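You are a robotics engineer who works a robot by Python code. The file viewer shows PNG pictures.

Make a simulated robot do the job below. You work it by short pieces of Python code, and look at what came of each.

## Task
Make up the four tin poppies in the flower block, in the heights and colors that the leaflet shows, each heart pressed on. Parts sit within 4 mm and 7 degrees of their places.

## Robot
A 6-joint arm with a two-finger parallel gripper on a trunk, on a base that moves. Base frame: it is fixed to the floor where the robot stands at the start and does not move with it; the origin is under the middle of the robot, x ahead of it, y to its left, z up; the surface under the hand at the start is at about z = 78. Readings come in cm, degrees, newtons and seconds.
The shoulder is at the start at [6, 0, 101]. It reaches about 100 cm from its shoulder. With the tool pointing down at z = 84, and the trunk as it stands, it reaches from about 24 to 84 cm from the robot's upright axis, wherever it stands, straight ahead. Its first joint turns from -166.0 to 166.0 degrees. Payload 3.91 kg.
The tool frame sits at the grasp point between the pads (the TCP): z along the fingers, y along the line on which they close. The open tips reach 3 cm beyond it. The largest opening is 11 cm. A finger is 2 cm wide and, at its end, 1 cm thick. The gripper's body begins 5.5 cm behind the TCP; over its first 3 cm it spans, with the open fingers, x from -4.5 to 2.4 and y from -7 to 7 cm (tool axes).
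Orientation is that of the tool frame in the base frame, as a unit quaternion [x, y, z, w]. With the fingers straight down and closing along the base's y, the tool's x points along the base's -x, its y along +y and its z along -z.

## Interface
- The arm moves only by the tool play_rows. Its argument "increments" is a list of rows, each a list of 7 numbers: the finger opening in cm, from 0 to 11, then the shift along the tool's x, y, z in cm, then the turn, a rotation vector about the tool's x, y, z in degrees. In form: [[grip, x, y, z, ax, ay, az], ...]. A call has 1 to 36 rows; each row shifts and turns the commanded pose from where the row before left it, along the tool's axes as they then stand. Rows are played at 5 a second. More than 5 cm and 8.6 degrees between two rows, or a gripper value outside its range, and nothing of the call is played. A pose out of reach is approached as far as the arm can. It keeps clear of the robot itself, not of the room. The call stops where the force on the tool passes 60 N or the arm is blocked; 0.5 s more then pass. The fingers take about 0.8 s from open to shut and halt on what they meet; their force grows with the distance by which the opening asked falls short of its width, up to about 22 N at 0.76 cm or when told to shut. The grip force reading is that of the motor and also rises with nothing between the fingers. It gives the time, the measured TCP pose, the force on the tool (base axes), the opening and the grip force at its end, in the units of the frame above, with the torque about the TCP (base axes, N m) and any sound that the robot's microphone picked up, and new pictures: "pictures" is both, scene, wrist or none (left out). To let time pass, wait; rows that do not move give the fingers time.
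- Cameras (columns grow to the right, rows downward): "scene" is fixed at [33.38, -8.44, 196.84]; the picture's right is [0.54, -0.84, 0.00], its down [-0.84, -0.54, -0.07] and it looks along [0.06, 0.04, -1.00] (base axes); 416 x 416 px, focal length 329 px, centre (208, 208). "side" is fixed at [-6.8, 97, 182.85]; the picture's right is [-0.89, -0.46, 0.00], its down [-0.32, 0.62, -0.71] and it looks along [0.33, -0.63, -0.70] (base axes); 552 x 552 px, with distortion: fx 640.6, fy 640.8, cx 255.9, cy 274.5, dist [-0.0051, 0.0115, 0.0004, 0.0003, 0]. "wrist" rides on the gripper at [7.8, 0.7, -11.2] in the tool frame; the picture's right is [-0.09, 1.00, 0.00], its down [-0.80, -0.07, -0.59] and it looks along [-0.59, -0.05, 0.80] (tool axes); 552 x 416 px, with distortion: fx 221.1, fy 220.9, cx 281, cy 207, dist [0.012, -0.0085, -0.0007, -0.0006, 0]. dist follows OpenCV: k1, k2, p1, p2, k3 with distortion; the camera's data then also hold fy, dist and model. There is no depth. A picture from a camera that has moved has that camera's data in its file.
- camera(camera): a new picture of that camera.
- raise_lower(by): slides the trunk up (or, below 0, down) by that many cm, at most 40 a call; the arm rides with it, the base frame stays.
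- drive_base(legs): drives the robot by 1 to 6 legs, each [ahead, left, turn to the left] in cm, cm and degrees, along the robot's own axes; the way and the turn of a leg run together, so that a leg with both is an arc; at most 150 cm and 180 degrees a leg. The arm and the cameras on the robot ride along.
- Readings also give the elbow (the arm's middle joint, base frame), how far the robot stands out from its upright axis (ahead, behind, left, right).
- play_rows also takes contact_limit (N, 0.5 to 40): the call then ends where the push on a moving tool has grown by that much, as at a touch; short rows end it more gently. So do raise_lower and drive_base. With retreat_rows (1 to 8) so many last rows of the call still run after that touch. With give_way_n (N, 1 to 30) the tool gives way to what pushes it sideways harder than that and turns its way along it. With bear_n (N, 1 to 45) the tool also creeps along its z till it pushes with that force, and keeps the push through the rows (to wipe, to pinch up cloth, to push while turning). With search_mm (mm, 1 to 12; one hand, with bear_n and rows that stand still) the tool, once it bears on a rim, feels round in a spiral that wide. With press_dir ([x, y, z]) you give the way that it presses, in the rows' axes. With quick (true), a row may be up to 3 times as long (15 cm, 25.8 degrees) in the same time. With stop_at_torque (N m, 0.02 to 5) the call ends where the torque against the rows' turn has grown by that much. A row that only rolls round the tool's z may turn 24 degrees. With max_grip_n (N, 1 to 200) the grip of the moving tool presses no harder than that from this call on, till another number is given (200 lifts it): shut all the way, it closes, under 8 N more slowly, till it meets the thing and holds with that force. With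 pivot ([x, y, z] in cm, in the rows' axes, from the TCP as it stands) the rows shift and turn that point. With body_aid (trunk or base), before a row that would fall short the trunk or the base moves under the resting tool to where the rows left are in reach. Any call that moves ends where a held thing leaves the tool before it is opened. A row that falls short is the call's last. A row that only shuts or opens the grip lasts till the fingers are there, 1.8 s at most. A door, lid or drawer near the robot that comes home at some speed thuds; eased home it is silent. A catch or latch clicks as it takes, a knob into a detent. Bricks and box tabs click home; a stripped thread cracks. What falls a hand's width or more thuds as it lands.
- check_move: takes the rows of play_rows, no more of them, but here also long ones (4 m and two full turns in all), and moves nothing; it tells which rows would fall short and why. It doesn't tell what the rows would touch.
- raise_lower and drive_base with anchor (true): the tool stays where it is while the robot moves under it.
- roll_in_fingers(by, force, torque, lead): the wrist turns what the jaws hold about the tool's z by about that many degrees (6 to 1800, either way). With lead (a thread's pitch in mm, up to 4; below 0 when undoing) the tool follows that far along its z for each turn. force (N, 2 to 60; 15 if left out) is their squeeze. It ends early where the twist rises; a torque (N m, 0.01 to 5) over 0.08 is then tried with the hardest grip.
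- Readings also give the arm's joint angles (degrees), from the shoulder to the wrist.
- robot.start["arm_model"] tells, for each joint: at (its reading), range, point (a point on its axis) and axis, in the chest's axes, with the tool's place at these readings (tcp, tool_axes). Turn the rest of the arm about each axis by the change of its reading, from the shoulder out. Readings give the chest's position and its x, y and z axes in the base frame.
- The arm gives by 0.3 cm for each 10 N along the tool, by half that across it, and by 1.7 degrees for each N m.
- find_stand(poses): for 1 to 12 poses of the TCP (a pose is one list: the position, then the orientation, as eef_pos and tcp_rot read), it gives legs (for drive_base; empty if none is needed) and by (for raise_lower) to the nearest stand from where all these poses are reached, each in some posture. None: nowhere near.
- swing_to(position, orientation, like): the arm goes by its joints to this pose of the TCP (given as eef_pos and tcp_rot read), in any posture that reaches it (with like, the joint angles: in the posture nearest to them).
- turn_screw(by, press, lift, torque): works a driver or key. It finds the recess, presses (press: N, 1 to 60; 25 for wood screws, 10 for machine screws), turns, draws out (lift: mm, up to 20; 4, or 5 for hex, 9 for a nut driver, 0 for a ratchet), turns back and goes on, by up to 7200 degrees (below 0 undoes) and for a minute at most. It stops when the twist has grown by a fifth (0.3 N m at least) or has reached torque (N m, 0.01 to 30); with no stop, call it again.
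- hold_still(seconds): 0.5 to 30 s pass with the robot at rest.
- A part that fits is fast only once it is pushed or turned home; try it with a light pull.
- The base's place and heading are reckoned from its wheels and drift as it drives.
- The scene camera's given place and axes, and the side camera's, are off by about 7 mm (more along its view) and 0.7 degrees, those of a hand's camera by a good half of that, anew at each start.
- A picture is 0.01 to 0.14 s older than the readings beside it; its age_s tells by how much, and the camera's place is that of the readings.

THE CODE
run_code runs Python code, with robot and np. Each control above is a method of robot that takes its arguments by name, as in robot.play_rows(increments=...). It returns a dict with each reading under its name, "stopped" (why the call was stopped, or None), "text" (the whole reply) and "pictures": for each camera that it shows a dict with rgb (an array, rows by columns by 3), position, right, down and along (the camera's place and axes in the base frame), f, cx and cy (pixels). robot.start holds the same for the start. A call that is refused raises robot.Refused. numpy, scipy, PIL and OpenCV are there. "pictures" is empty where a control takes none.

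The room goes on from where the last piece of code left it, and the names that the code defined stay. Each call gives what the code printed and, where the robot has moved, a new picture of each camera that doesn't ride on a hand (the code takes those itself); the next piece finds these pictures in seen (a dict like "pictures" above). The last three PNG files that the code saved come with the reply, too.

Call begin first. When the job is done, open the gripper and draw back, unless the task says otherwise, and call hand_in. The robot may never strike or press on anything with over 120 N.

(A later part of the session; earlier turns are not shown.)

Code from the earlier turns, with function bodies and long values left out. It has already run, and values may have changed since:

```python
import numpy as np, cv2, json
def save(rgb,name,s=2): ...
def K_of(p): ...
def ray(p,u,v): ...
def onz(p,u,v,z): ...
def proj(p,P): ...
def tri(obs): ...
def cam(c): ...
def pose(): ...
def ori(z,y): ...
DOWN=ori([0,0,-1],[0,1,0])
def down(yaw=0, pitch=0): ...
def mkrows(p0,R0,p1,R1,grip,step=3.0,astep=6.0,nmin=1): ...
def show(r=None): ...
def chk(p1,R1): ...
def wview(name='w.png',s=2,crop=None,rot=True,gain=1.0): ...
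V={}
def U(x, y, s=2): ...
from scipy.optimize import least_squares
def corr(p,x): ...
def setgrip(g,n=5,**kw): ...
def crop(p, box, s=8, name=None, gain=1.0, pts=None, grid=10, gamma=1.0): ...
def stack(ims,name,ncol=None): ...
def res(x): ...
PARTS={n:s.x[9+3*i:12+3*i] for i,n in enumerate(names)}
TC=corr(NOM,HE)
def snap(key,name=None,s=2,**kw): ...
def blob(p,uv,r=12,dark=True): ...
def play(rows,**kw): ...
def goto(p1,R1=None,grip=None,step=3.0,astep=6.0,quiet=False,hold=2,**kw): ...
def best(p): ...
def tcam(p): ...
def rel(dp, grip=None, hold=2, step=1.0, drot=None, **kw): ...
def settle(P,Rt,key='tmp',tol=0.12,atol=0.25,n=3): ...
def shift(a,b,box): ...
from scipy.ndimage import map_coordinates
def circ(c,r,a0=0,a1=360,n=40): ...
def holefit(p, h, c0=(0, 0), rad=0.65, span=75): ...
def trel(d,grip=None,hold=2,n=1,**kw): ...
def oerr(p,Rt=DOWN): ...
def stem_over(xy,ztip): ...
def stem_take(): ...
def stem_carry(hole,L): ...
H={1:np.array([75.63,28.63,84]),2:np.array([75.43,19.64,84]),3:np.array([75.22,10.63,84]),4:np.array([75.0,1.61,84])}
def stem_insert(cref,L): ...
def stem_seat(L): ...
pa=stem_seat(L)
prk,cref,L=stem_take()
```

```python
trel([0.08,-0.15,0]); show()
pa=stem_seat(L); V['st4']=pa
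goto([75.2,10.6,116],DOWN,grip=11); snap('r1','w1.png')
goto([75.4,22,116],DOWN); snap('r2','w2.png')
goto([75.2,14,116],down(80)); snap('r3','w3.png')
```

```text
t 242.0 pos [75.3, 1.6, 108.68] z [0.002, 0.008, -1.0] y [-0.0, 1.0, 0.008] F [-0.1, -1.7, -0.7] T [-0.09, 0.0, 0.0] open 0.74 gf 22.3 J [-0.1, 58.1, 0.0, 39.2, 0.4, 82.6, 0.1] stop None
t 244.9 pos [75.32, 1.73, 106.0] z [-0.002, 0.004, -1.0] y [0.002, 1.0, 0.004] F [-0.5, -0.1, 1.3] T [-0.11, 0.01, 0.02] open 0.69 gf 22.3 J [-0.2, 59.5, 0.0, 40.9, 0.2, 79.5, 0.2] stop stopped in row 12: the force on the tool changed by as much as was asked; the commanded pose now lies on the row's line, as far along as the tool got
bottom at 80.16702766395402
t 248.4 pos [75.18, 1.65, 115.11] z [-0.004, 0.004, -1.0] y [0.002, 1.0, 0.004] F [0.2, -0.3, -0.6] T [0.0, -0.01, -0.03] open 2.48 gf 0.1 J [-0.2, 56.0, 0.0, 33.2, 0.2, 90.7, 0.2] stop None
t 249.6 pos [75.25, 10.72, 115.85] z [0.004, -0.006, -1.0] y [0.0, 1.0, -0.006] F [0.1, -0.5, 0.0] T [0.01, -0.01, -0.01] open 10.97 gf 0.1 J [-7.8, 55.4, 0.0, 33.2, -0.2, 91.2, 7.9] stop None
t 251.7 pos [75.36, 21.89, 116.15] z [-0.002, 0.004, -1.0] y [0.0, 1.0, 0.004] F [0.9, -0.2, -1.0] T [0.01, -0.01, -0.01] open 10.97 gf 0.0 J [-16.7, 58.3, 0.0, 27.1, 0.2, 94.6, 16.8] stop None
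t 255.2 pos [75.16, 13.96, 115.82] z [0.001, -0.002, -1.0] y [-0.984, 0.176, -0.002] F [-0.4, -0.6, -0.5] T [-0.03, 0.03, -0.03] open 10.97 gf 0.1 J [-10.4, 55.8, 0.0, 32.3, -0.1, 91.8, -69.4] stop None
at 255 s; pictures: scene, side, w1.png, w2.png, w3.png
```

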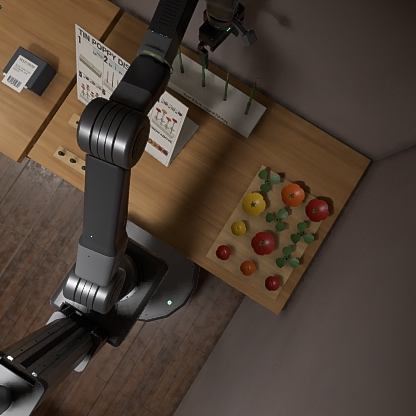

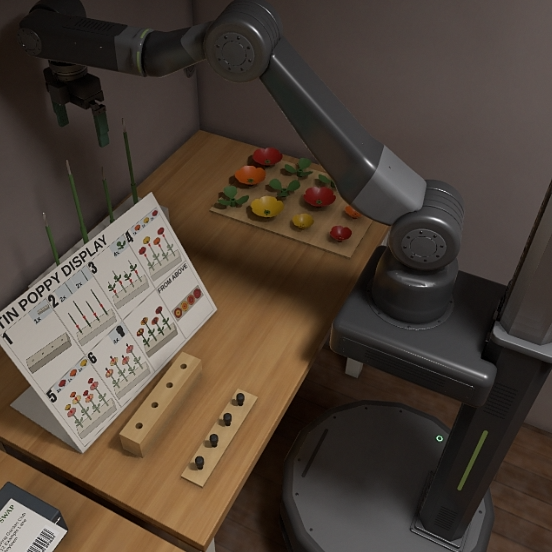

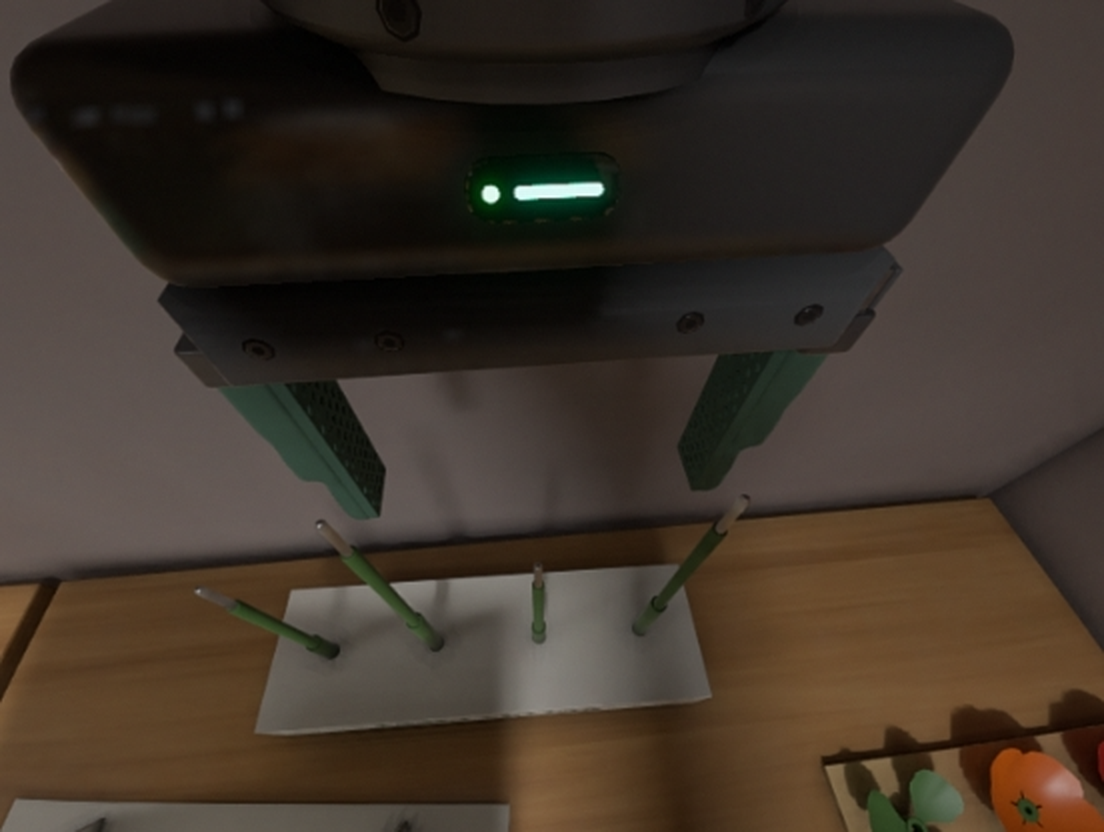

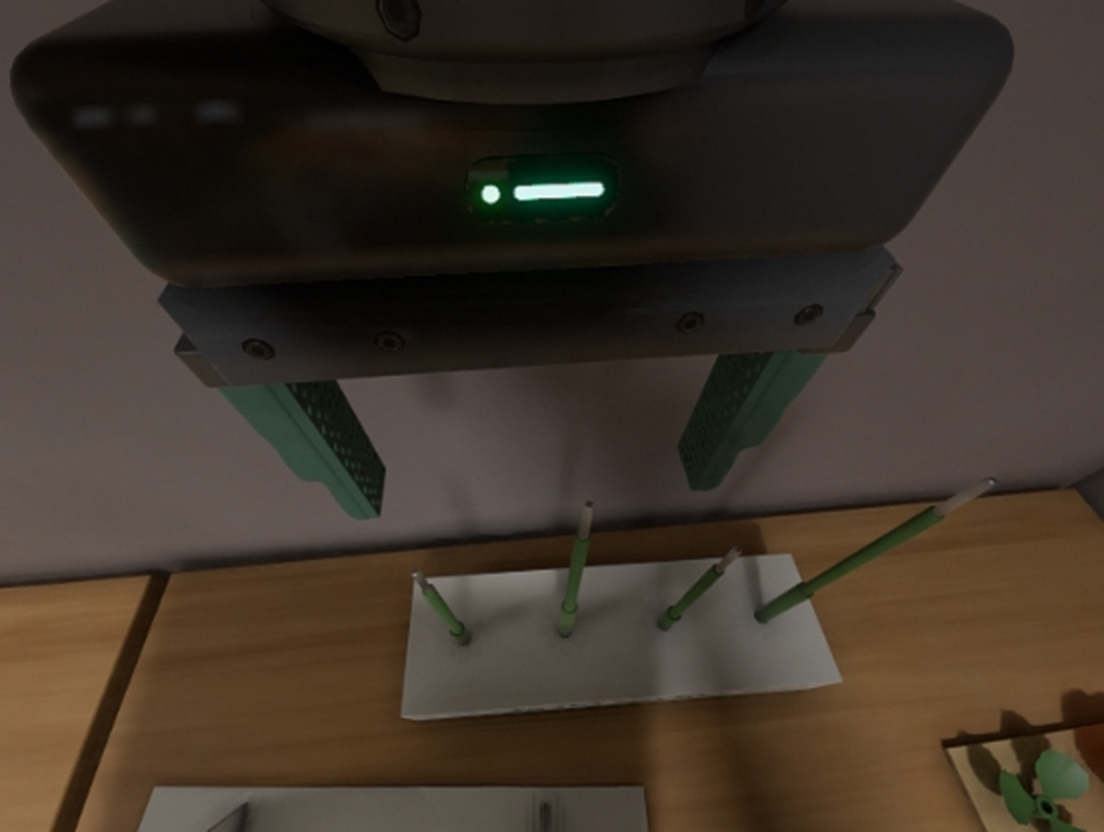

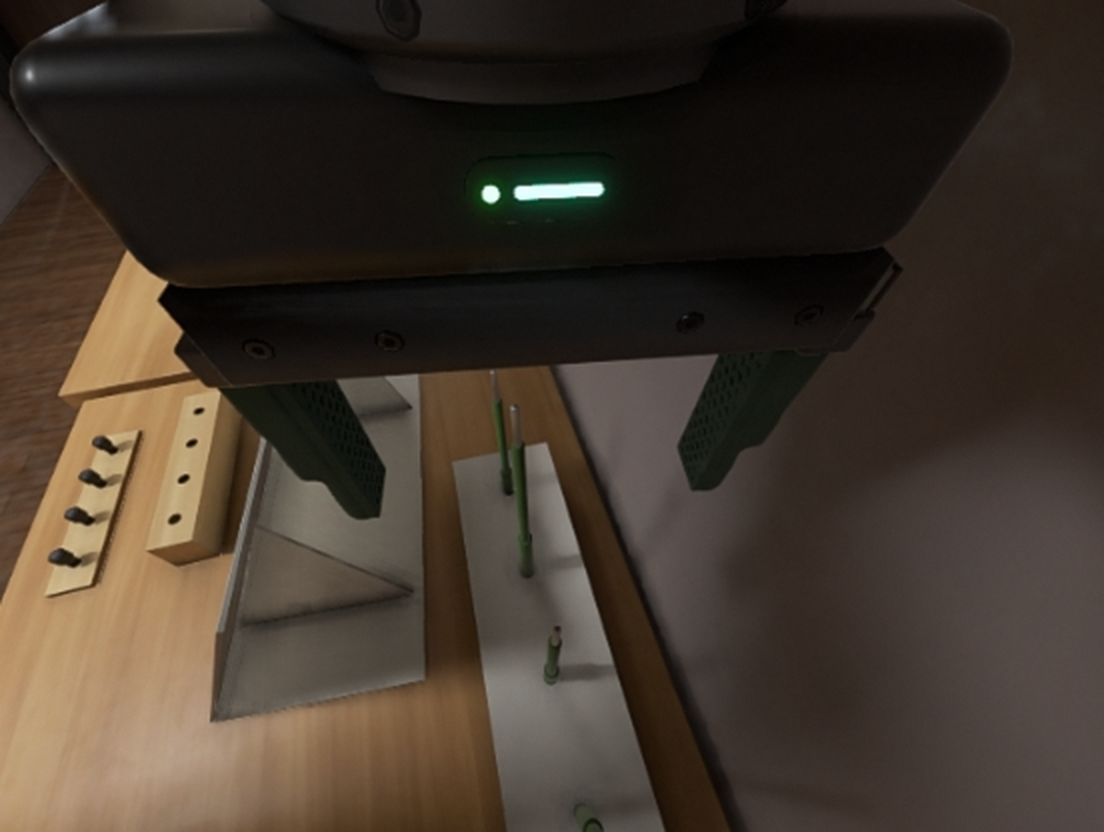

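```python
tp={1:{'r1':(199,591),'r2':(416,574),'r3':(493,372)},2:{'r1':(320,524),'r2':(589,505),'r3':(515,408)},3:{'r1':(538,567),'r2':(736,551),'r3':(557,630)},4:{'r1':(745,499),'r2':(992,482)}}
T={}
for n,d in tp.items():
    T[n],e=tri([(V[k],*U(*xy)) for k,xy in d.items()]); print(n,T[n],e,H[n])
for n,d in {'col1':{'r1':(315,644),'r2':(456,629)},'col2':{'r1':(416,620),'r2':(569,607),'r3':(524,540)},'col4':{'r1':(658,604),'r2':(804,591)},'sh2':{'r1':(349,555),'r2':(581,540),'r3':(518,446)}}.items():
    print(n,tri([(V[k],*U(*xy)) for k,xy in d.items()]))
goto([62,-10,116],DOWN,quiet=True)
goto([52,-27.66,92],DOWN,quiet=True); snap('l1')
goto([52,-27.66,87],DOWN); p=snap('l2','w1.png')
c=proj(p,PARTS['L2']); crop(p,(c[0]-80,c[1]-80,c[0]+80,c[1]+80),6,'a.png',gain=1.6)
```

```text
1 [ 75.69  28.71 102.89] [0.04, 0.02, 0.02] [75.63 28.63 84.  ]
2 [ 75.59  19.69 109.92] [0.05, 0.04, 0.08] [75.43 19.64 84.  ]
3 [ 75.29  10.68 102.72] [0.06, 0.04, 0.07] [75.22 10.63 84.  ]
4 [ 75.07   1.71 109.91] [0.04, 0.04] [75.    1.61 84.  ]
col1 (array([75.93, 29.04, 86.93]), [0.03, 0.03])
col2 (array([75.56, 19.68, 92.26]), [0.14, 0.07, 0.15])
col4 (array([75.13,  1.63, 92.13]), [0.05, 0.05])
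sh2 (array([ 75.57,  19.8 , 106.16]), [0.09, 0.07, 0.03])
t 262.8 pos [51.99, -27.68, 87.0] z [-0.002, -0.002, -1.0] y [-0.0, 1.0, -0.002] F [0.1, 1.0, 0.2] T [0.01, -0.01, -0.06] open 10.97 gf 0.1 J [31.0, 62.1, 0.0, 72.9, -0.2, 45.0, -30.9] stop None
at 263 s; pictures: scene, side, w1.png, a.png
```

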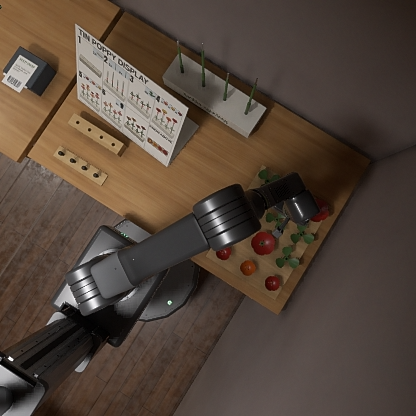

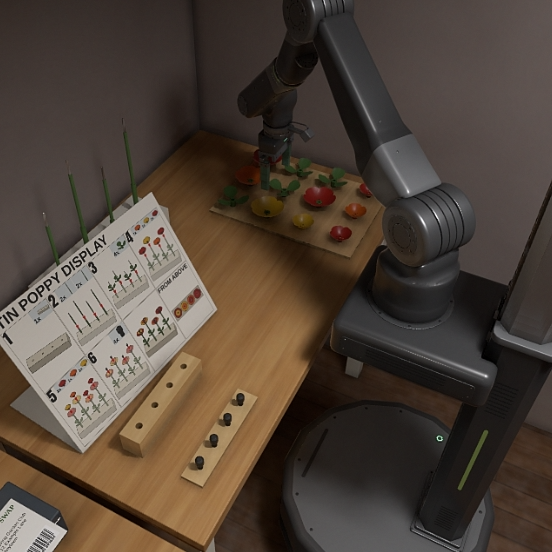

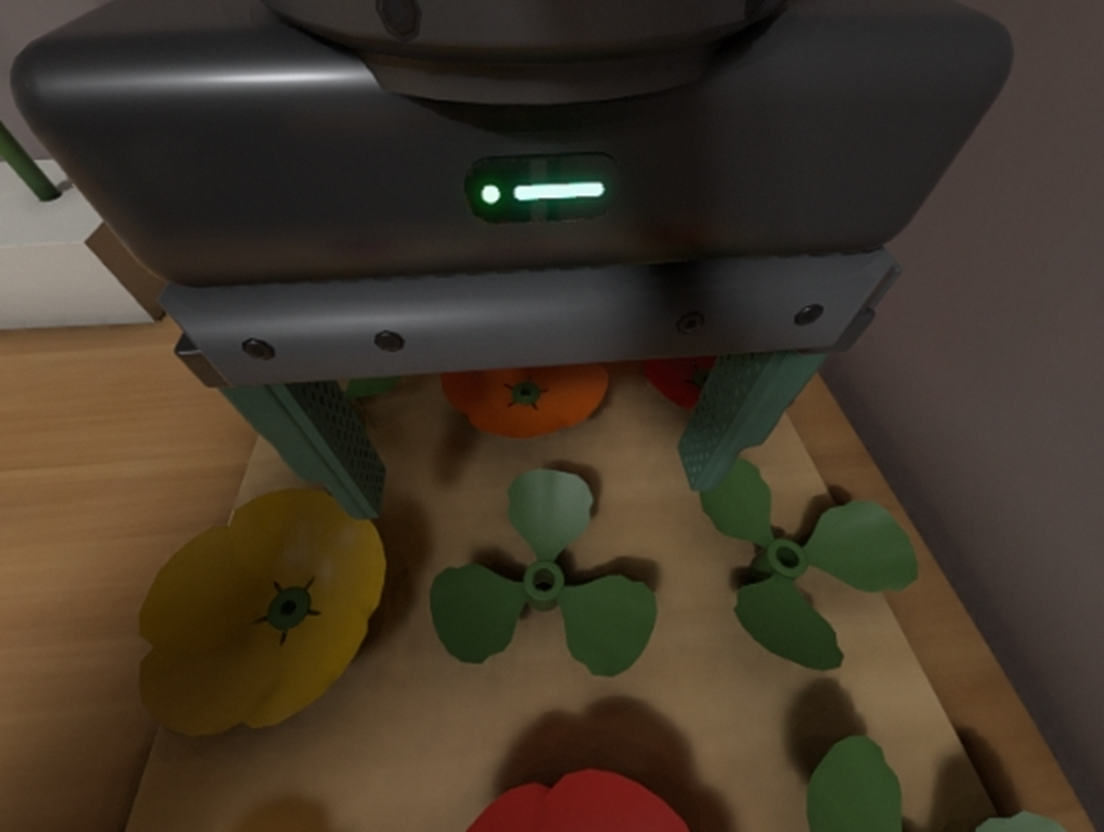

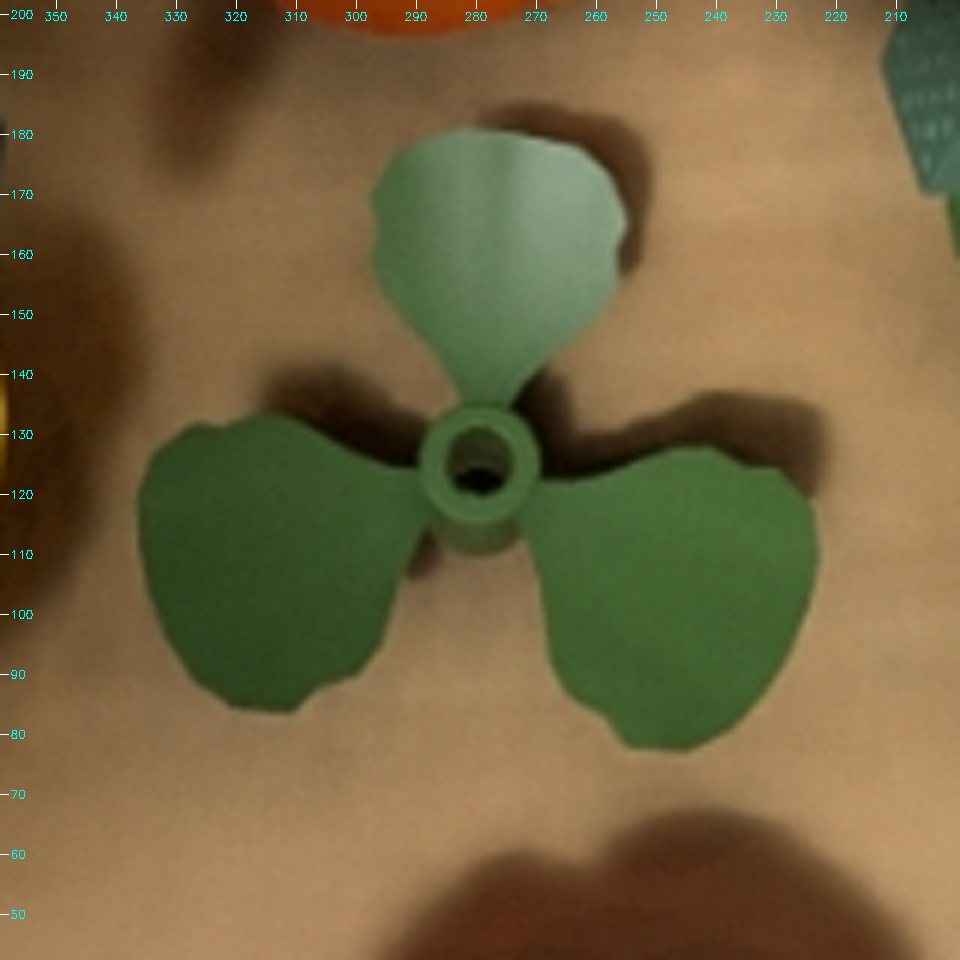

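```python
def green(p):
    a=p['rgb'].astype(float)+2
    return np.clip(((a[...,1]/a[...,0])-0.95)/0.2,0,1).astype(np.float32)
def sample(p,img,P):
    uv=proj(p,P.reshape(-1,3)); return map_coordinates(img,[uv[:,1],uv[:,0]],order=1,mode='nearest').reshape(P.shape[:-1]),uv
g=np.arange(-5,5.01,0.05); GX,GY=np.meshgrid(-g,-g,indexing='ij'); GR=np.hypot(GX,GY)
vs=['l2','l1','c0','c2','c3','c6','c7','c4','c1','c5']
G={k:green(V[k]) for k in vs+['t1','c8']}
c=PARTS['L2']
# plane sweep by radius: best height for each radial band
for r0 in np.arange(1.0,4.3,0.4):
    m=(GR>r0)&(GR<r0+0.4); out=[]
    zs=np.arange(79.5,83.5,0.1)
    for z in zs:
        P=np.c_[GX[m]+c[0],GY[m]+c[1],np.full(m.sum(),z)]
        S=np.array([sample(V[k],G[k],P)[0] for k in vs[:7]])
        out.append(S.var(0).mean()/ (S.var()+1e-3))
    print(round(r0+.2,1),zs[np.argmin(out)].round(2),round(min(out),3))
```

```text
1.2 80.4 0.098
1.6 80.4 0.049
2.0 80.5 0.039
2.4 80.7 0.03
2.8 80.8 0.027
3.2 81.0 0.026
3.6 81.2 0.024
4.0 81.5 0.057
4.4 81.4 0.219
at 263 s; pictures: none, as the robot has not moved
```

```python
def leafz(r): return np.interp(r,[0,0.8,1.2,2.0,2.8,3.6,4.3],[80.5,80.4,80.3,80.52,80.83,81.22,81.6])
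def visible(uv):
    u,v=uv[:,0],uv[:,1]
    ok=(u>2)&(u<549)&(v>2)&(v<220)
    ok&=~((v>150)&(u>355+(v-180)*0.55)&(u<450))
    ok&=~((v>165)&(u<215)&(u>130))
    return ok
def topview(n,views):
    c=PARTS[n];P=np.dstack([GX+c[0],GY+c[1],leafz(GR)])
    S=[];Wt=[]
    for k in views:
        s_,uv=sample(V[k],G[k],P);S.append(s_);Wt.append(visible(uv).reshape(GX.shape))
    S=np.array(S);Wt=np.array(Wt); return (S*Wt).sum(0)/(Wt.sum(0)+1e-6)
ims=[];LY={}
for n in ['L1','L2','L3','L4']:
    t=topview(n,['l2','l1','c0','c2','c3','c6','c7','c1','c5','t1','c8'])
    m=(GR>1.5)&(GR<4.3); A=np.arctan2(GY,GX)
    LY[n]=np.degrees(np.angle((t*np.exp(3j*A))[m].sum()))/3
    print(n,LY[n])
    im=cv2.resize((np.dstack([t]*3)*255).astype(np.uint8),None,fx=2.5,fy=2.5); ims.append(im)
    if n=='L2':
        mk=(t>0.5)&(GR<4.7); a=np.radians(LY[n]); X=GX*np.cos(a)+GY*np.sin(a); Y=-GX*np.sin(a)+GY*np.cos(a)
        print('rmax',GR[mk].max())
        for xx in np.arange(-3.8,0.3,0.3):
            mm=mk&(abs(X-xx)<0.05)
            if mm.any(): print(round(xx,1),Y[mm].min().round(2),Y[mm].max().round(2))
stack(ims,'a.png',2)
```

```text
L1 -50.28456160097696
L2 -9.686212341406419
rmax 4.422951503238533
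-2.9 -2.98 2.86
-2.6 -3.33 3.21
-2.3 -3.54 3.42
-2.0 -3.74 3.62
-1.7 -3.89 3.77
-1.4 -4.0 3.92
-1.1 -4.09 3.97
-0.8 -4.1 4.02
-0.5 -4.05 3.97
-0.2 -3.9 3.76
0.1 -3.59 3.31
L3 30.108370979257568
L4 29.926889192182227
at 263 s; pictures: a.png
```

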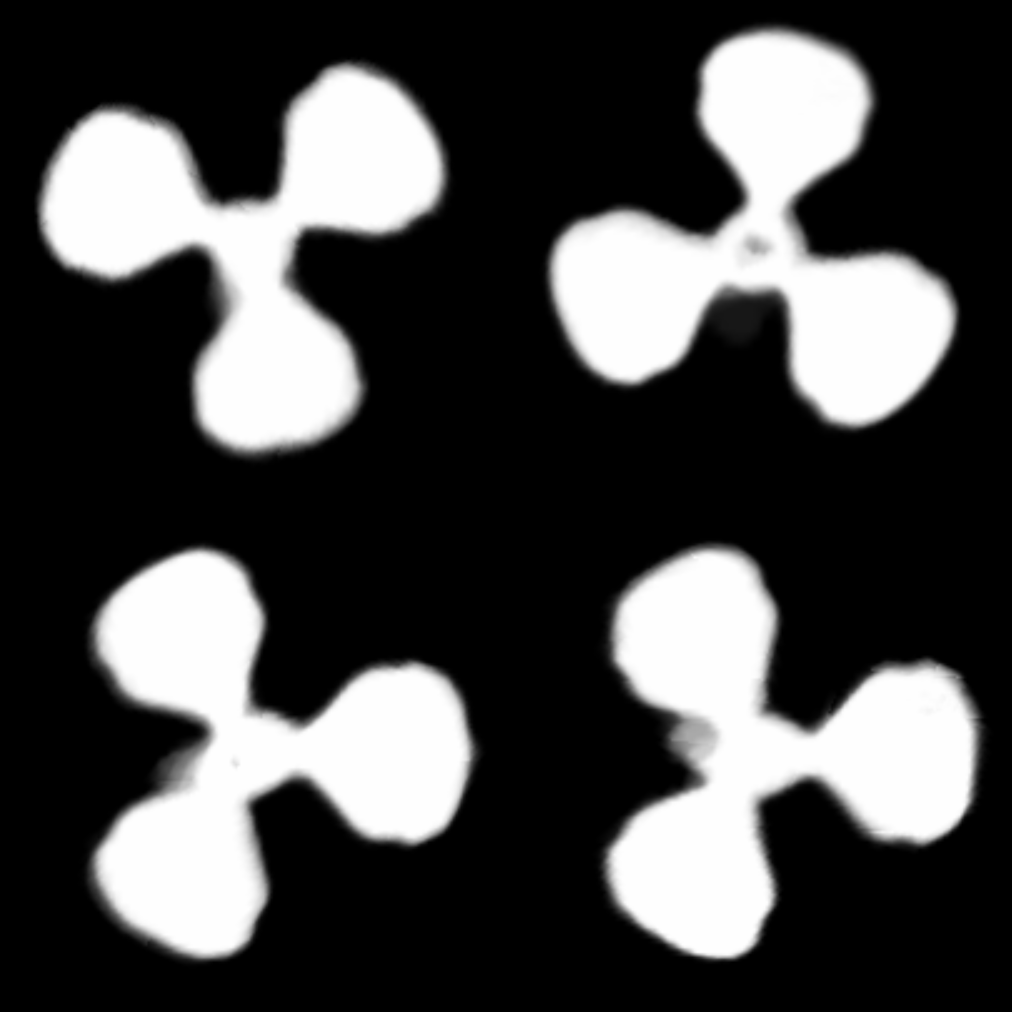

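```python
def ringfit(p,h,c0,rad,sign=1,img=None,arcs=((0,360),),w=0.22,camera=None):
    cm=camera or TC
    g=p['rgb'].astype(float).mean(2) if img is None else img
    c=np.array(c0[:2],float)
    angs=np.concatenate([np.linspace(a,b,max(3,int((b-a)/10))) for a,b in arcs])
    for it in range(4):
        pts=[]
        for a in np.radians(angs):
            rr=np.linspace(rad-w,rad+w,41)
            P=np.c_[c[0]+rr*np.cos(a),c[1]+rr*np.sin(a),np.full(len(rr),h)]
            uv=proj(cm,P); val=map_coordinates(g,[uv[:,1],uv[:,0]],order=1)
            val=np.convolve(np.pad(val,3,'edge'),np.ones(7)/7,'valid')
            d=np.gradient(val)*sign; i=np.argmax(d[2:-2])+2
            pts.append(P[i,:2])
        pts=np.array(pts)
        s=least_squares(lambda x:np.linalg.norm(pts-x,axis=1)-rad,c,loss='soft_l1',f_scale=0.03); c=s.x
    return c,float(np.sqrt(np.mean(s.fun**2))),float(np.median(np.linalg.norm(pts-c,axis=1)))
def intool(p,P):
    bp,bR=best(p); return bR.inv().apply(np.array(P)-bp)
def yawv(yaw): a=np.radians(yaw); return np.array([np.cos(a),np.sin(a),0])
ZL=80.55
def leaf_look(n,tag):
    p=snap(tag); t=intool(p,[*PARTS[n][:2],ZL])
    c,e,rr=ringfit(p,t[2],t,0.45,1); print(tag,'pred',t,'seen',c,round(e,3),round(rr,3))
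    return p,np.array([*c,t[2]])
def leaf_over(n,yaw):
    P=np.array([*PARTS[n][:2],0])-0.8*yawv(yaw)
    goto(P+[0,0,90],down(yaw),grip=8.9,quiet=True)
    goto(P+[0,0,86],down(yaw))
    p,c=leaf_look(n,'lo'); 
    trel([c[0]+0.8,c[1],0],hold=3)
    p,c=leaf_look(n,'lo2'); print(oerr(p,down(yaw)))
    uv=proj(TC,c)
    crop(p,(195,90,375,225),6,'a.png',gain=1.6,pts=[(proj(TC,circ(c,.45)),(255,0,0),1),(proj(TC,[[x,sy*4.45,c[2]-0.9] for x in (-1,0,1) for sy in (1,-1)]+[[x,sy*5.5,c[2]-0.9] for x in (-1,0,1) for sy in (1,-1)]),(255,255,255),2)])
leaf_over('L2',-10)
```

```text
t 264.6 pos [48.97, -27.53, 86.09] z [0.0, 0.004, -1.0] y [0.169, 0.986, 0.004] F [-1.5, -0.9, -0.5] T [0.02, -0.02, 0.01] open 8.88 gf 0.0 J [32.8, 61.0, 0.0, 78.1, 0.3, 40.8, -23.2] stop None
lo pred [-0.56 -0.16  5.56] seen [-0.72 -0.09] 0.024 0.439
lo2 pred [-0.73  0.06  5.51] seen [-0.81  0.05] 0.028 0.438
[ 0.21 -0.04  0.19]
at 266 s; pictures: scene, side, a.png
```

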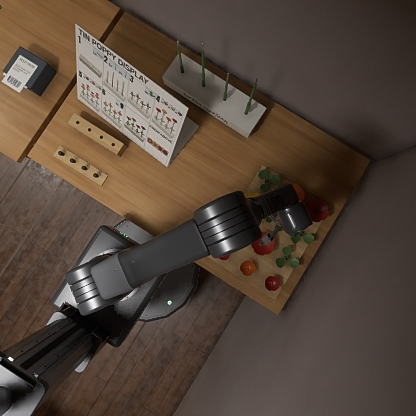

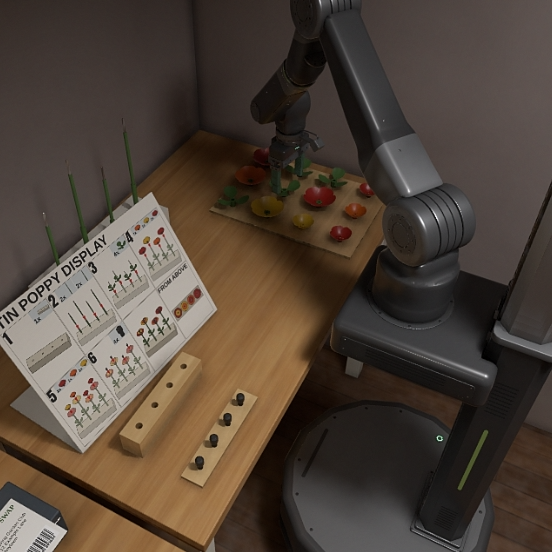

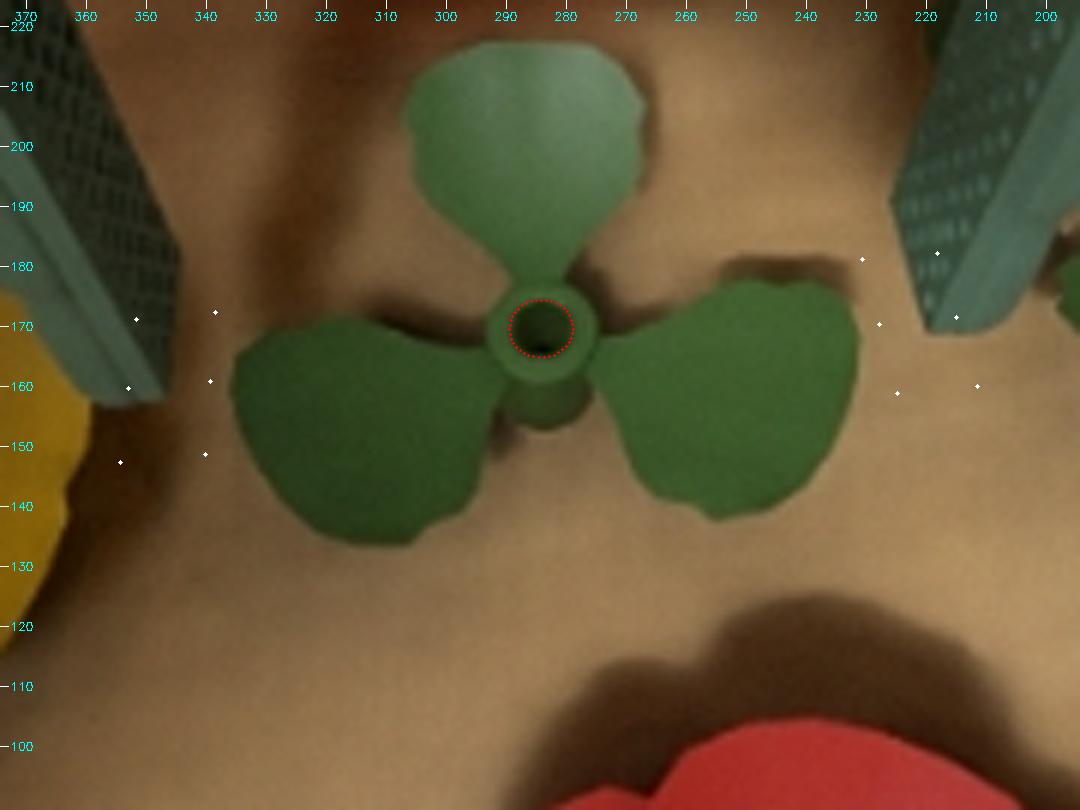

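```python
def leaf_down(n):
    z=best(V['lo2'])[0][2]
    r=rel([0,0,83.65-z],step=0.4,contact_limit=2.5); show()
    assert not r['stopped']
    p,c=leaf_look(n,'ld')
    if abs(c[1])>0.04 or abs(c[0]+0.8)>0.15:
        trel([c[0]+0.8,c[1],0],hold=3); p,c=leaf_look(n,'ld')
    return p,c
p,c=leaf_down('L2')
r=setgrip(0,8,max_grip_n=7); show()
q,c2=leaf_look('L2','lg')
stack([crop(a,(195,125,375,235),6,gain=1.6) for a in (p,q)],'a.png',1)
```

```text
t 267.5 pos [48.62, -27.53, 83.71] z [0.002, 0.004, -1.0] y [0.169, 0.986, 0.004] F [0.5, 0.7, 0.0] T [-0.05, 0.02, 0.0] open 8.88 gf 0.0 J [33.0, 63.7, 0.0, 77.7, 0.3, 38.5, -23.4] stop None
ld pred [-0.78  0.02  3.15] seen [-0.88  0.04] 0.014 0.449
ld pred [-0.69 -0.05  3.16] seen [-0.79 -0.03] 0.013 0.45
t 271.0 pos [48.7, -27.53, 83.74] z [0.0, 0.002, -1.0] y [0.169, 0.986, 0.002] F [-0.2, 0.2, 0.0] T [-0.02, 0.02, -0.02] open 8.14 gf 6.0 J [32.8, 63.7, 0.0, 77.7, 0.2, 38.5, -23.1] stop None
lg pred [-0.72 -0.07  3.17] seen [-0.82  0.01] 0.02 0.441
at 271 s; pictures: scene, side, a.png
```

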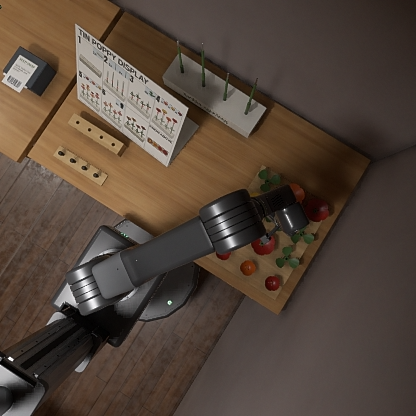

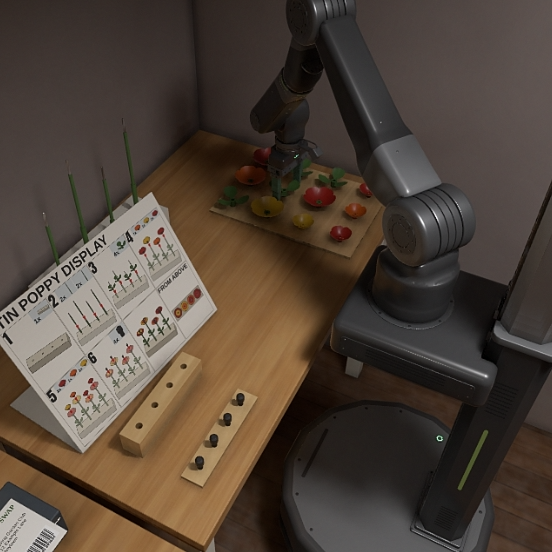

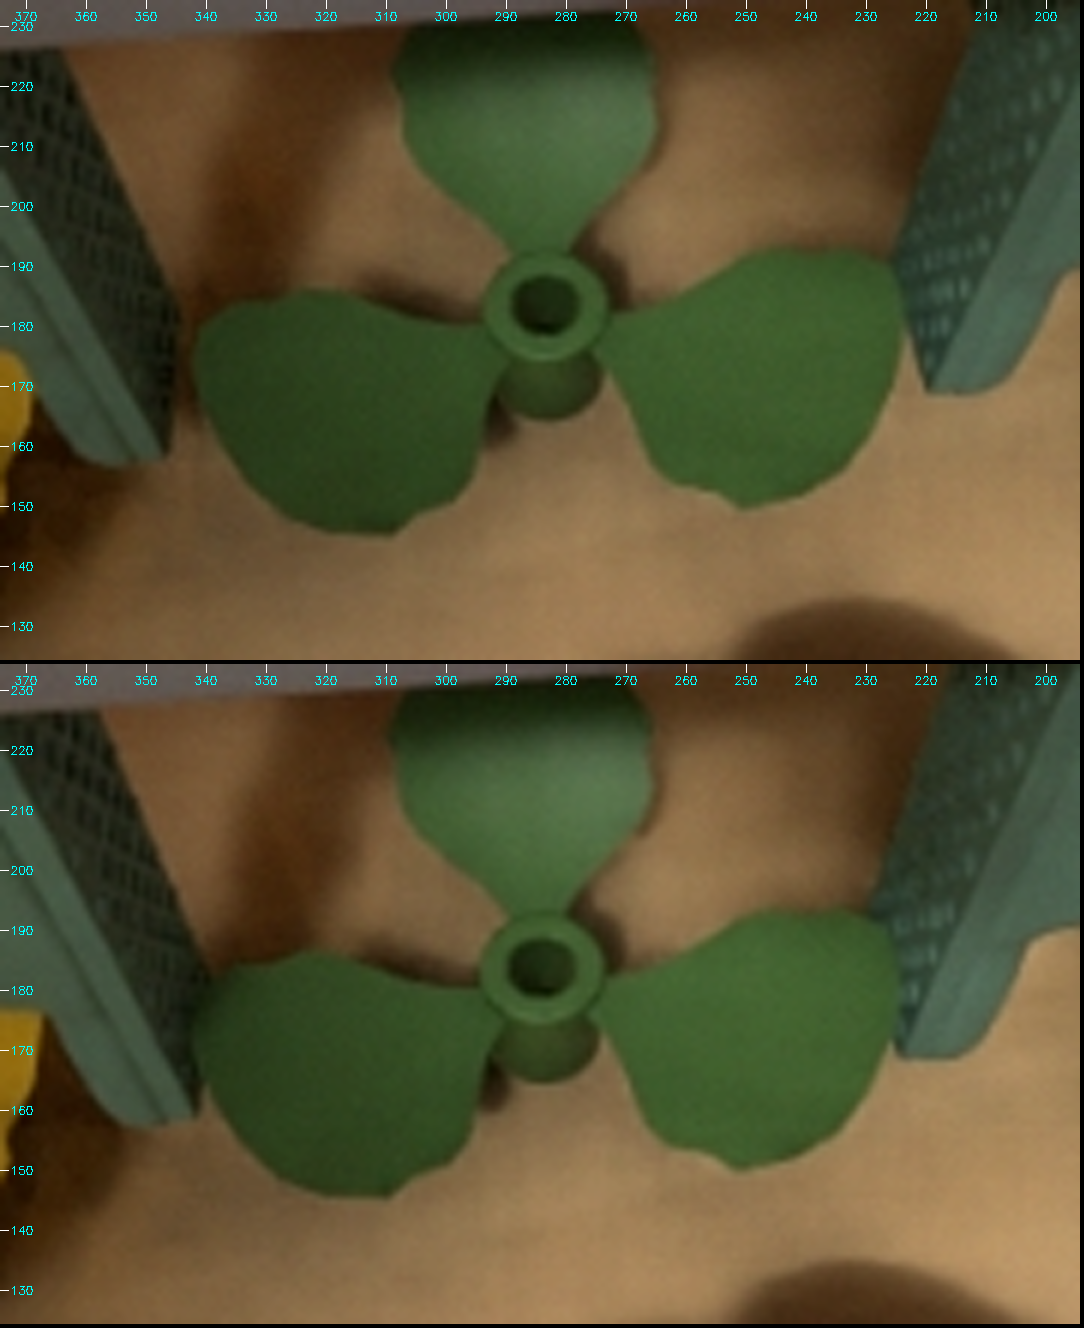

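```python
r=setgrip(0,4,max_grip_n=12); show()
r=rel([0,0,3],step=0.4,contact_limit=4); show()
q2=snap('lh'); c3=ringfit(q2,c2[2],c2,0.45,1); print(c3)
r=rel([0,0,7],step=1.5); show()
q3=snap('lh2'); print(ringfit(q3,c2[2],c2,0.45,1))
stack([crop(a,(195,115,375,235),6,gain=1.6) for a in (q2,q3)],'a.png',1)
```

```text
t 271.9 pos [48.73, -27.53, 83.74] z [0.0, 0.004, -1.0] y [0.169, 0.986, 0.004] F [0.2, 0.0, 0.6] T [0.0, -0.02, -0.01] open 8.14 gf 10.4 J [32.8, 63.7, 0.0, 77.6, 0.2, 38.6, -23.1] stop None
t 274.1 pos [48.73, -27.62, 86.6] z [0.0, 0.004, -1.0] y [0.169, 0.986, 0.004] F [0.6, -0.5, -0.5] T [0.03, 0.0, 0.04] open 8.14 gf 10.7 J [32.8, 60.5, 0.0, 78.3, 0.2, 41.3, -23.1] stop None
(array([-0.82,  0.01]), 0.02183849403730206, 0.43858856973108296)
t 275.6 pos [48.86, -27.53, 93.68] z [0.0, 0.004, -1.0] y [0.169, 0.986, 0.004] F [-1.0, 0.3, 0.0] T [0.01, -0.01, -0.01] open 8.14 gf 10.7 J [32.8, 53.1, 0.0, 78.6, 0.2, 48.4, -23.1] stop None
(array([-0.83,  0.01]), 0.024112563684465148, 0.43887902683378327)
at 276 s; pictures: scene, side, a.png
```

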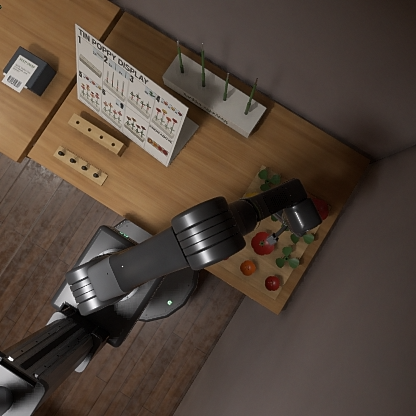

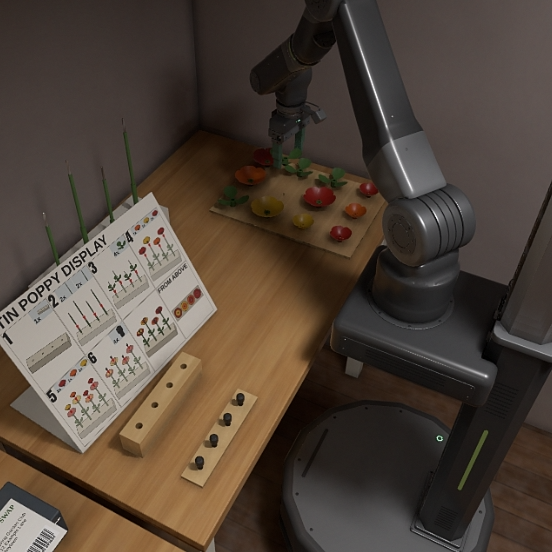

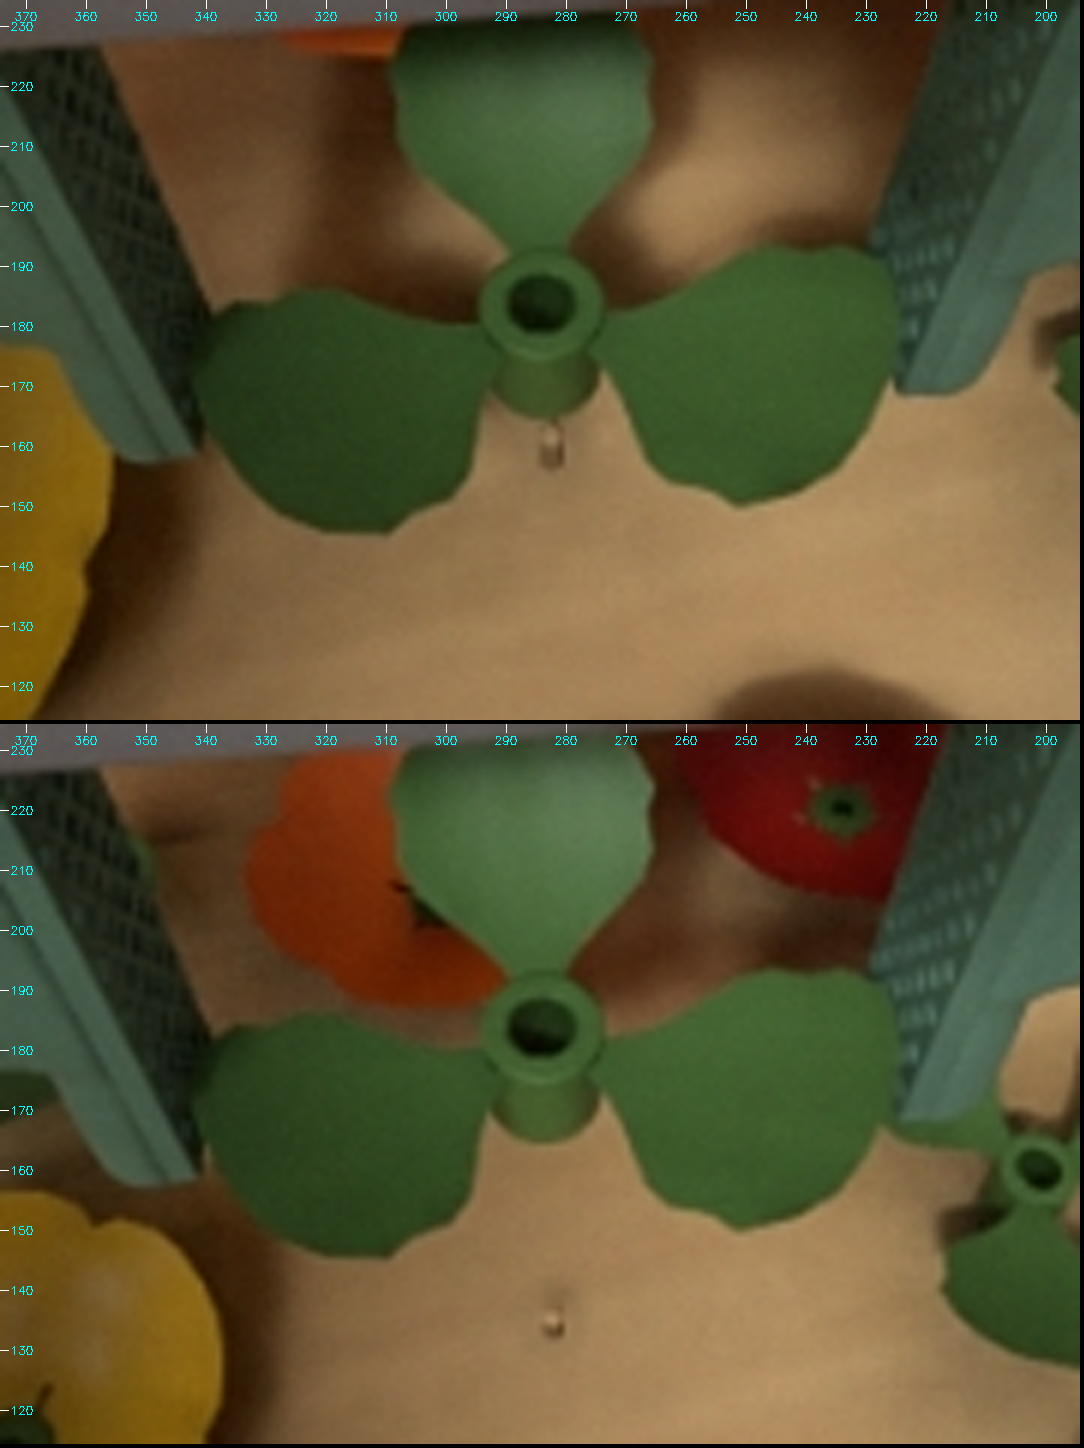

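```python
for n in T: T[n][2]=102.87 if n in (1,3) else 109.9
RP,RG=0.225,0.37
def stem_model(c,h):
    # edge points (tool frame) and their outward offsets for a stem whose tip top is at depth h
    cp=TC['position']; d=np.array([c[0]-cp[0],c[1]-cp[1]]); d/=np.linalg.norm(d); s_=np.array([-d[1],d[0]])
    pts=[];nrm=[];wt=[]
    def add(xy,z,n,w): pts.append([c[0]+xy[0],c[1]+xy[1],z]); nrm.append(n); wt.append(w)
    for sg in (1,-1):
        for z in np.linspace(h+0.4,h+2.8,7): add(sg*RP*s_,z,[*(sg*s_),0],1)
        for z in np.linspace(h+3.7,h+7,7): add(sg*RG*s_,z,[*(sg*s_),0],1)
    cen=np.array([c[0],c[1],h+RP]); vd=cen-cp; vd/=np.linalg.norm(vd); s3=np.array([*s_,0]); up=np.cross(vd,s3); up*=np.sign(up[:2]@d)
    for a in np.radians(np.linspace(-70,70,9)):
        n=np.cos(a)*up+np.sin(a)*s3; pts.append(list(cen+RP*n)); nrm.append(list(n)); wt.append(2)
    return np.array(pts),np.array(nrm),np.array(wt,float)
def stemfit(p,t,rng=0.5):
    im=cv2.GaussianBlur(p['rgb'].astype(np.float32),(0,0),0.5)
    P,N,w=stem_model(t,t[2])
    best_=None;c=np.array(t[:2],float)
    for rg,st in ((rng,0.05),(0.06,0.01)):
        o=np.arange(-rg,rg+1e-6,st); O=np.array([[a,b,0] for a in o for b in o])+[*(c-t[:2]),0]
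        Q=P[None]+O[:,None]
        ua=proj(TC,(Q+0.06*N).reshape(-1,3));ub=proj(TC,(Q-0.06*N).reshape(-1,3))
        df=np.sqrt(sum((map_coordinates(im[...,k],[ua[:,1],ua[:,0]],order=1)-map_coordinates(im[...,k],[ub[:,1],ub[:,0]],order=1))**2 for k in range(3)))
        sc=(np.sqrt(df).reshape(len(O),-1)*w).sum(1); c=t[:2]+O[np.argmax(sc),:2]
    return np.array([*c,t[2]])
def stem_look(n,tag,ref=None,gain=1.8,s=14):
    p=snap(tag); t=intool(p,T[n]); c=stemfit(p,t); print(tag,'stem pred',t,'seen',c)
    uv=proj(TC,c); pts=[(proj(TC,stem_model(c,c[2])[0]),(255,0,0),1)]
    im=crop(p,(uv[0]-18,uv[1]-32,uv[0]+18,uv[1]+22),s,gain=gain,pts=pts,grid=5)
    return p,c,im
YL=28.7
hub=np.array([-0.82,0.01,3.17])
def tcp_for(n,off,yaw,gap):
    # TCP that puts the tool-frame point off, gap cm above the tip of stem n
    return T[n]+[0,0,gap]-down(yaw).apply(off)
goto([55,-12,113],down(YL),quiet=True,step=2.5)
goto([65,5,113],down(YL),quiet=True,step=2.5)
goto([65,28.5,113],down(YL),quiet=True,step=2.5)
goto(tcp_for(1,hub,YL,6.3),down(YL),step=2)
p,c,im=stem_look(1,'k1'); print(ringfit(p,hub[2],hub,0.45,1),oerr(p,down(YL)))
stack([im,crop(p,(195,90,375,235),5,gain=1.6)],'a.png')
```

```text
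t 285.8 pos [75.02, 28.36, 112.41] z [0.001, -0.004, -1.0] y [-0.477, 0.879, -0.004] F [0.0, 0.5, 0.4] T [0.03, -0.02, -0.04] open 8.14 gf 10.5 J [-21.7, 61.2, 0.0, 27.3, -0.3, 91.4, -6.8] stop None
k1 stem pred [-0.86  0.04  9.54] seen [-0.77  0.12  9.54]
(array([-0.82,  0.01]), 0.02071106973745547, 0.4416572836264553) [-0.3  -0.08 -0.2 ]
at 286 s; pictures: scene, side, a.png
```

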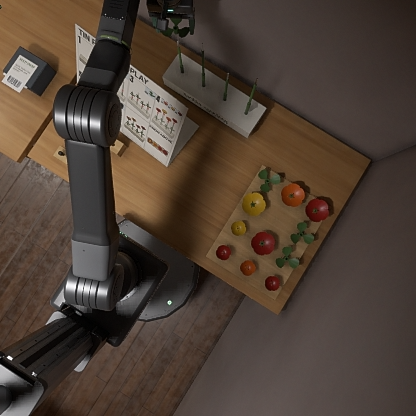

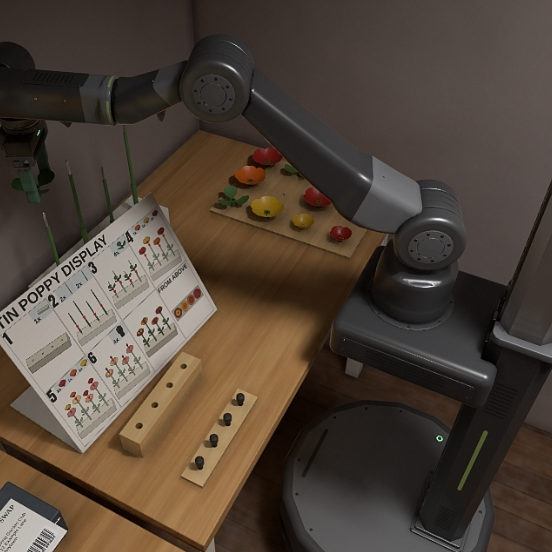

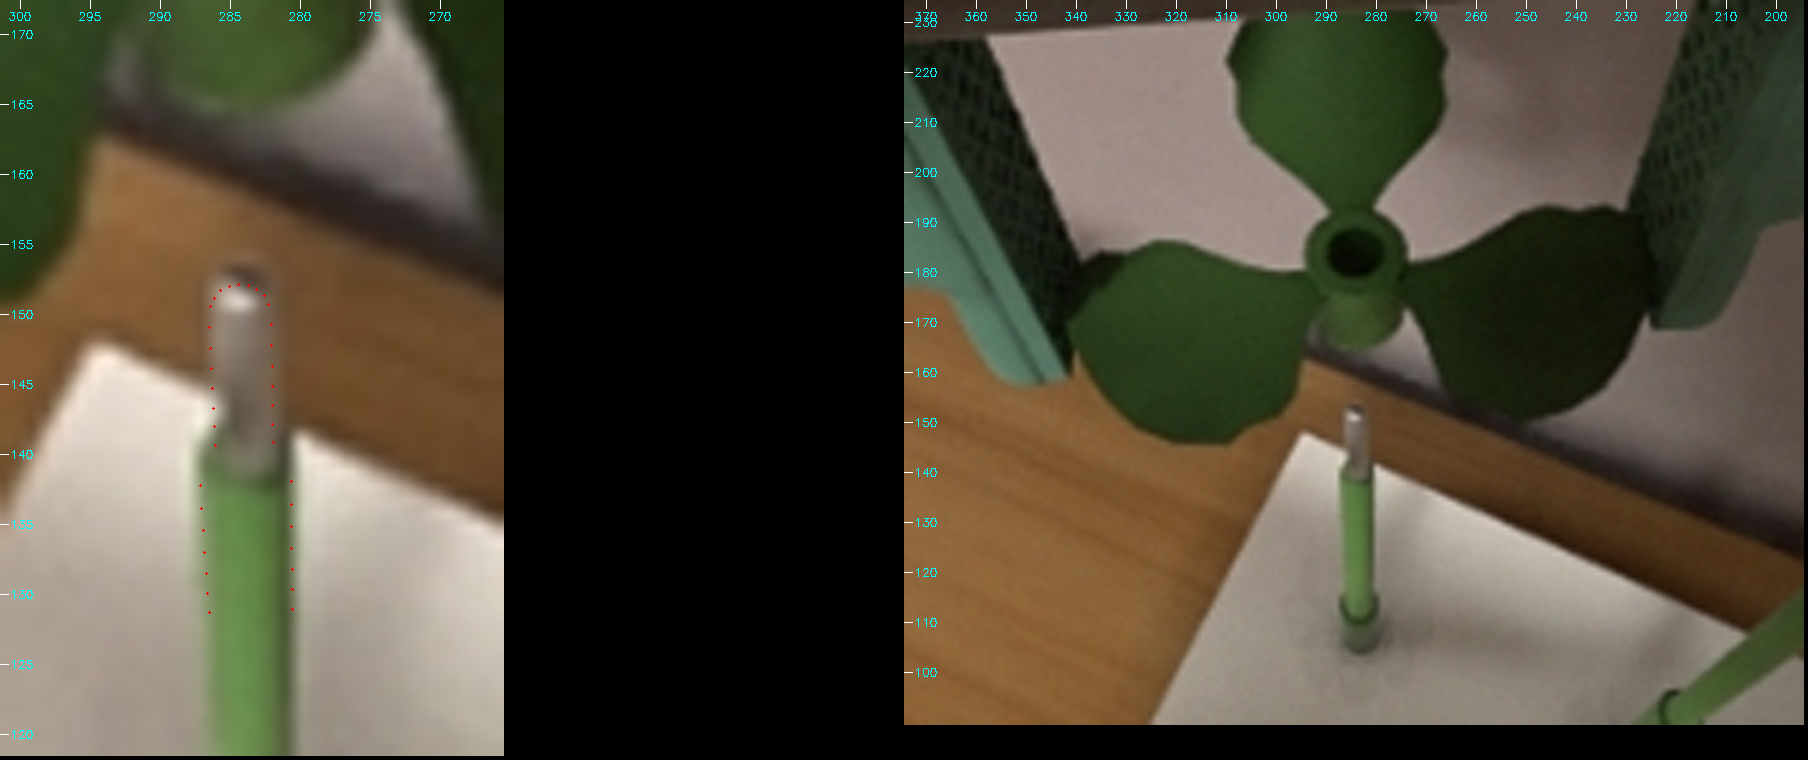

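```python
trel([0,0.11,0],hold=2)
rel([0,0,-3.2],step=0.6); p1,c,im1=stem_look(1,'k2')
r=rel([0,0,-3.3],step=0.3,contact_limit=2); show()
p2=snap('k3'); print(intool(p2,T[1]),ringfit(p2,hub[2],hub,0.8,-1))
stack([crop(a,(264,135,304,200),12,gain=2.2,grid=5,pts=[(proj(TC,hub),(255,0,0),2)]) for a in (p1,p2)],'a.png')
```

```text
k2 stem pred [-0.83  0.05  6.48] seen [-0.69  0.02  6.48]
t 290.9 pos [74.95, 28.4, 105.98] z [0.001, -0.006, -1.0] y [-0.479, 0.878, -0.006] F [-0.6, 0.2, 0.1] T [-0.02, -0.02, 0.03] open 8.14 gf 10.5 J [-21.9, 63.4, 0.0, 33.2, -0.3, 83.3, -6.6] stop None
[-0.81 -0.08  3.14] (array([-0.76,  0.16]), 0.09775675272270802, 0.832010963822797)
at 291 s; pictures: scene, side, a.png
```

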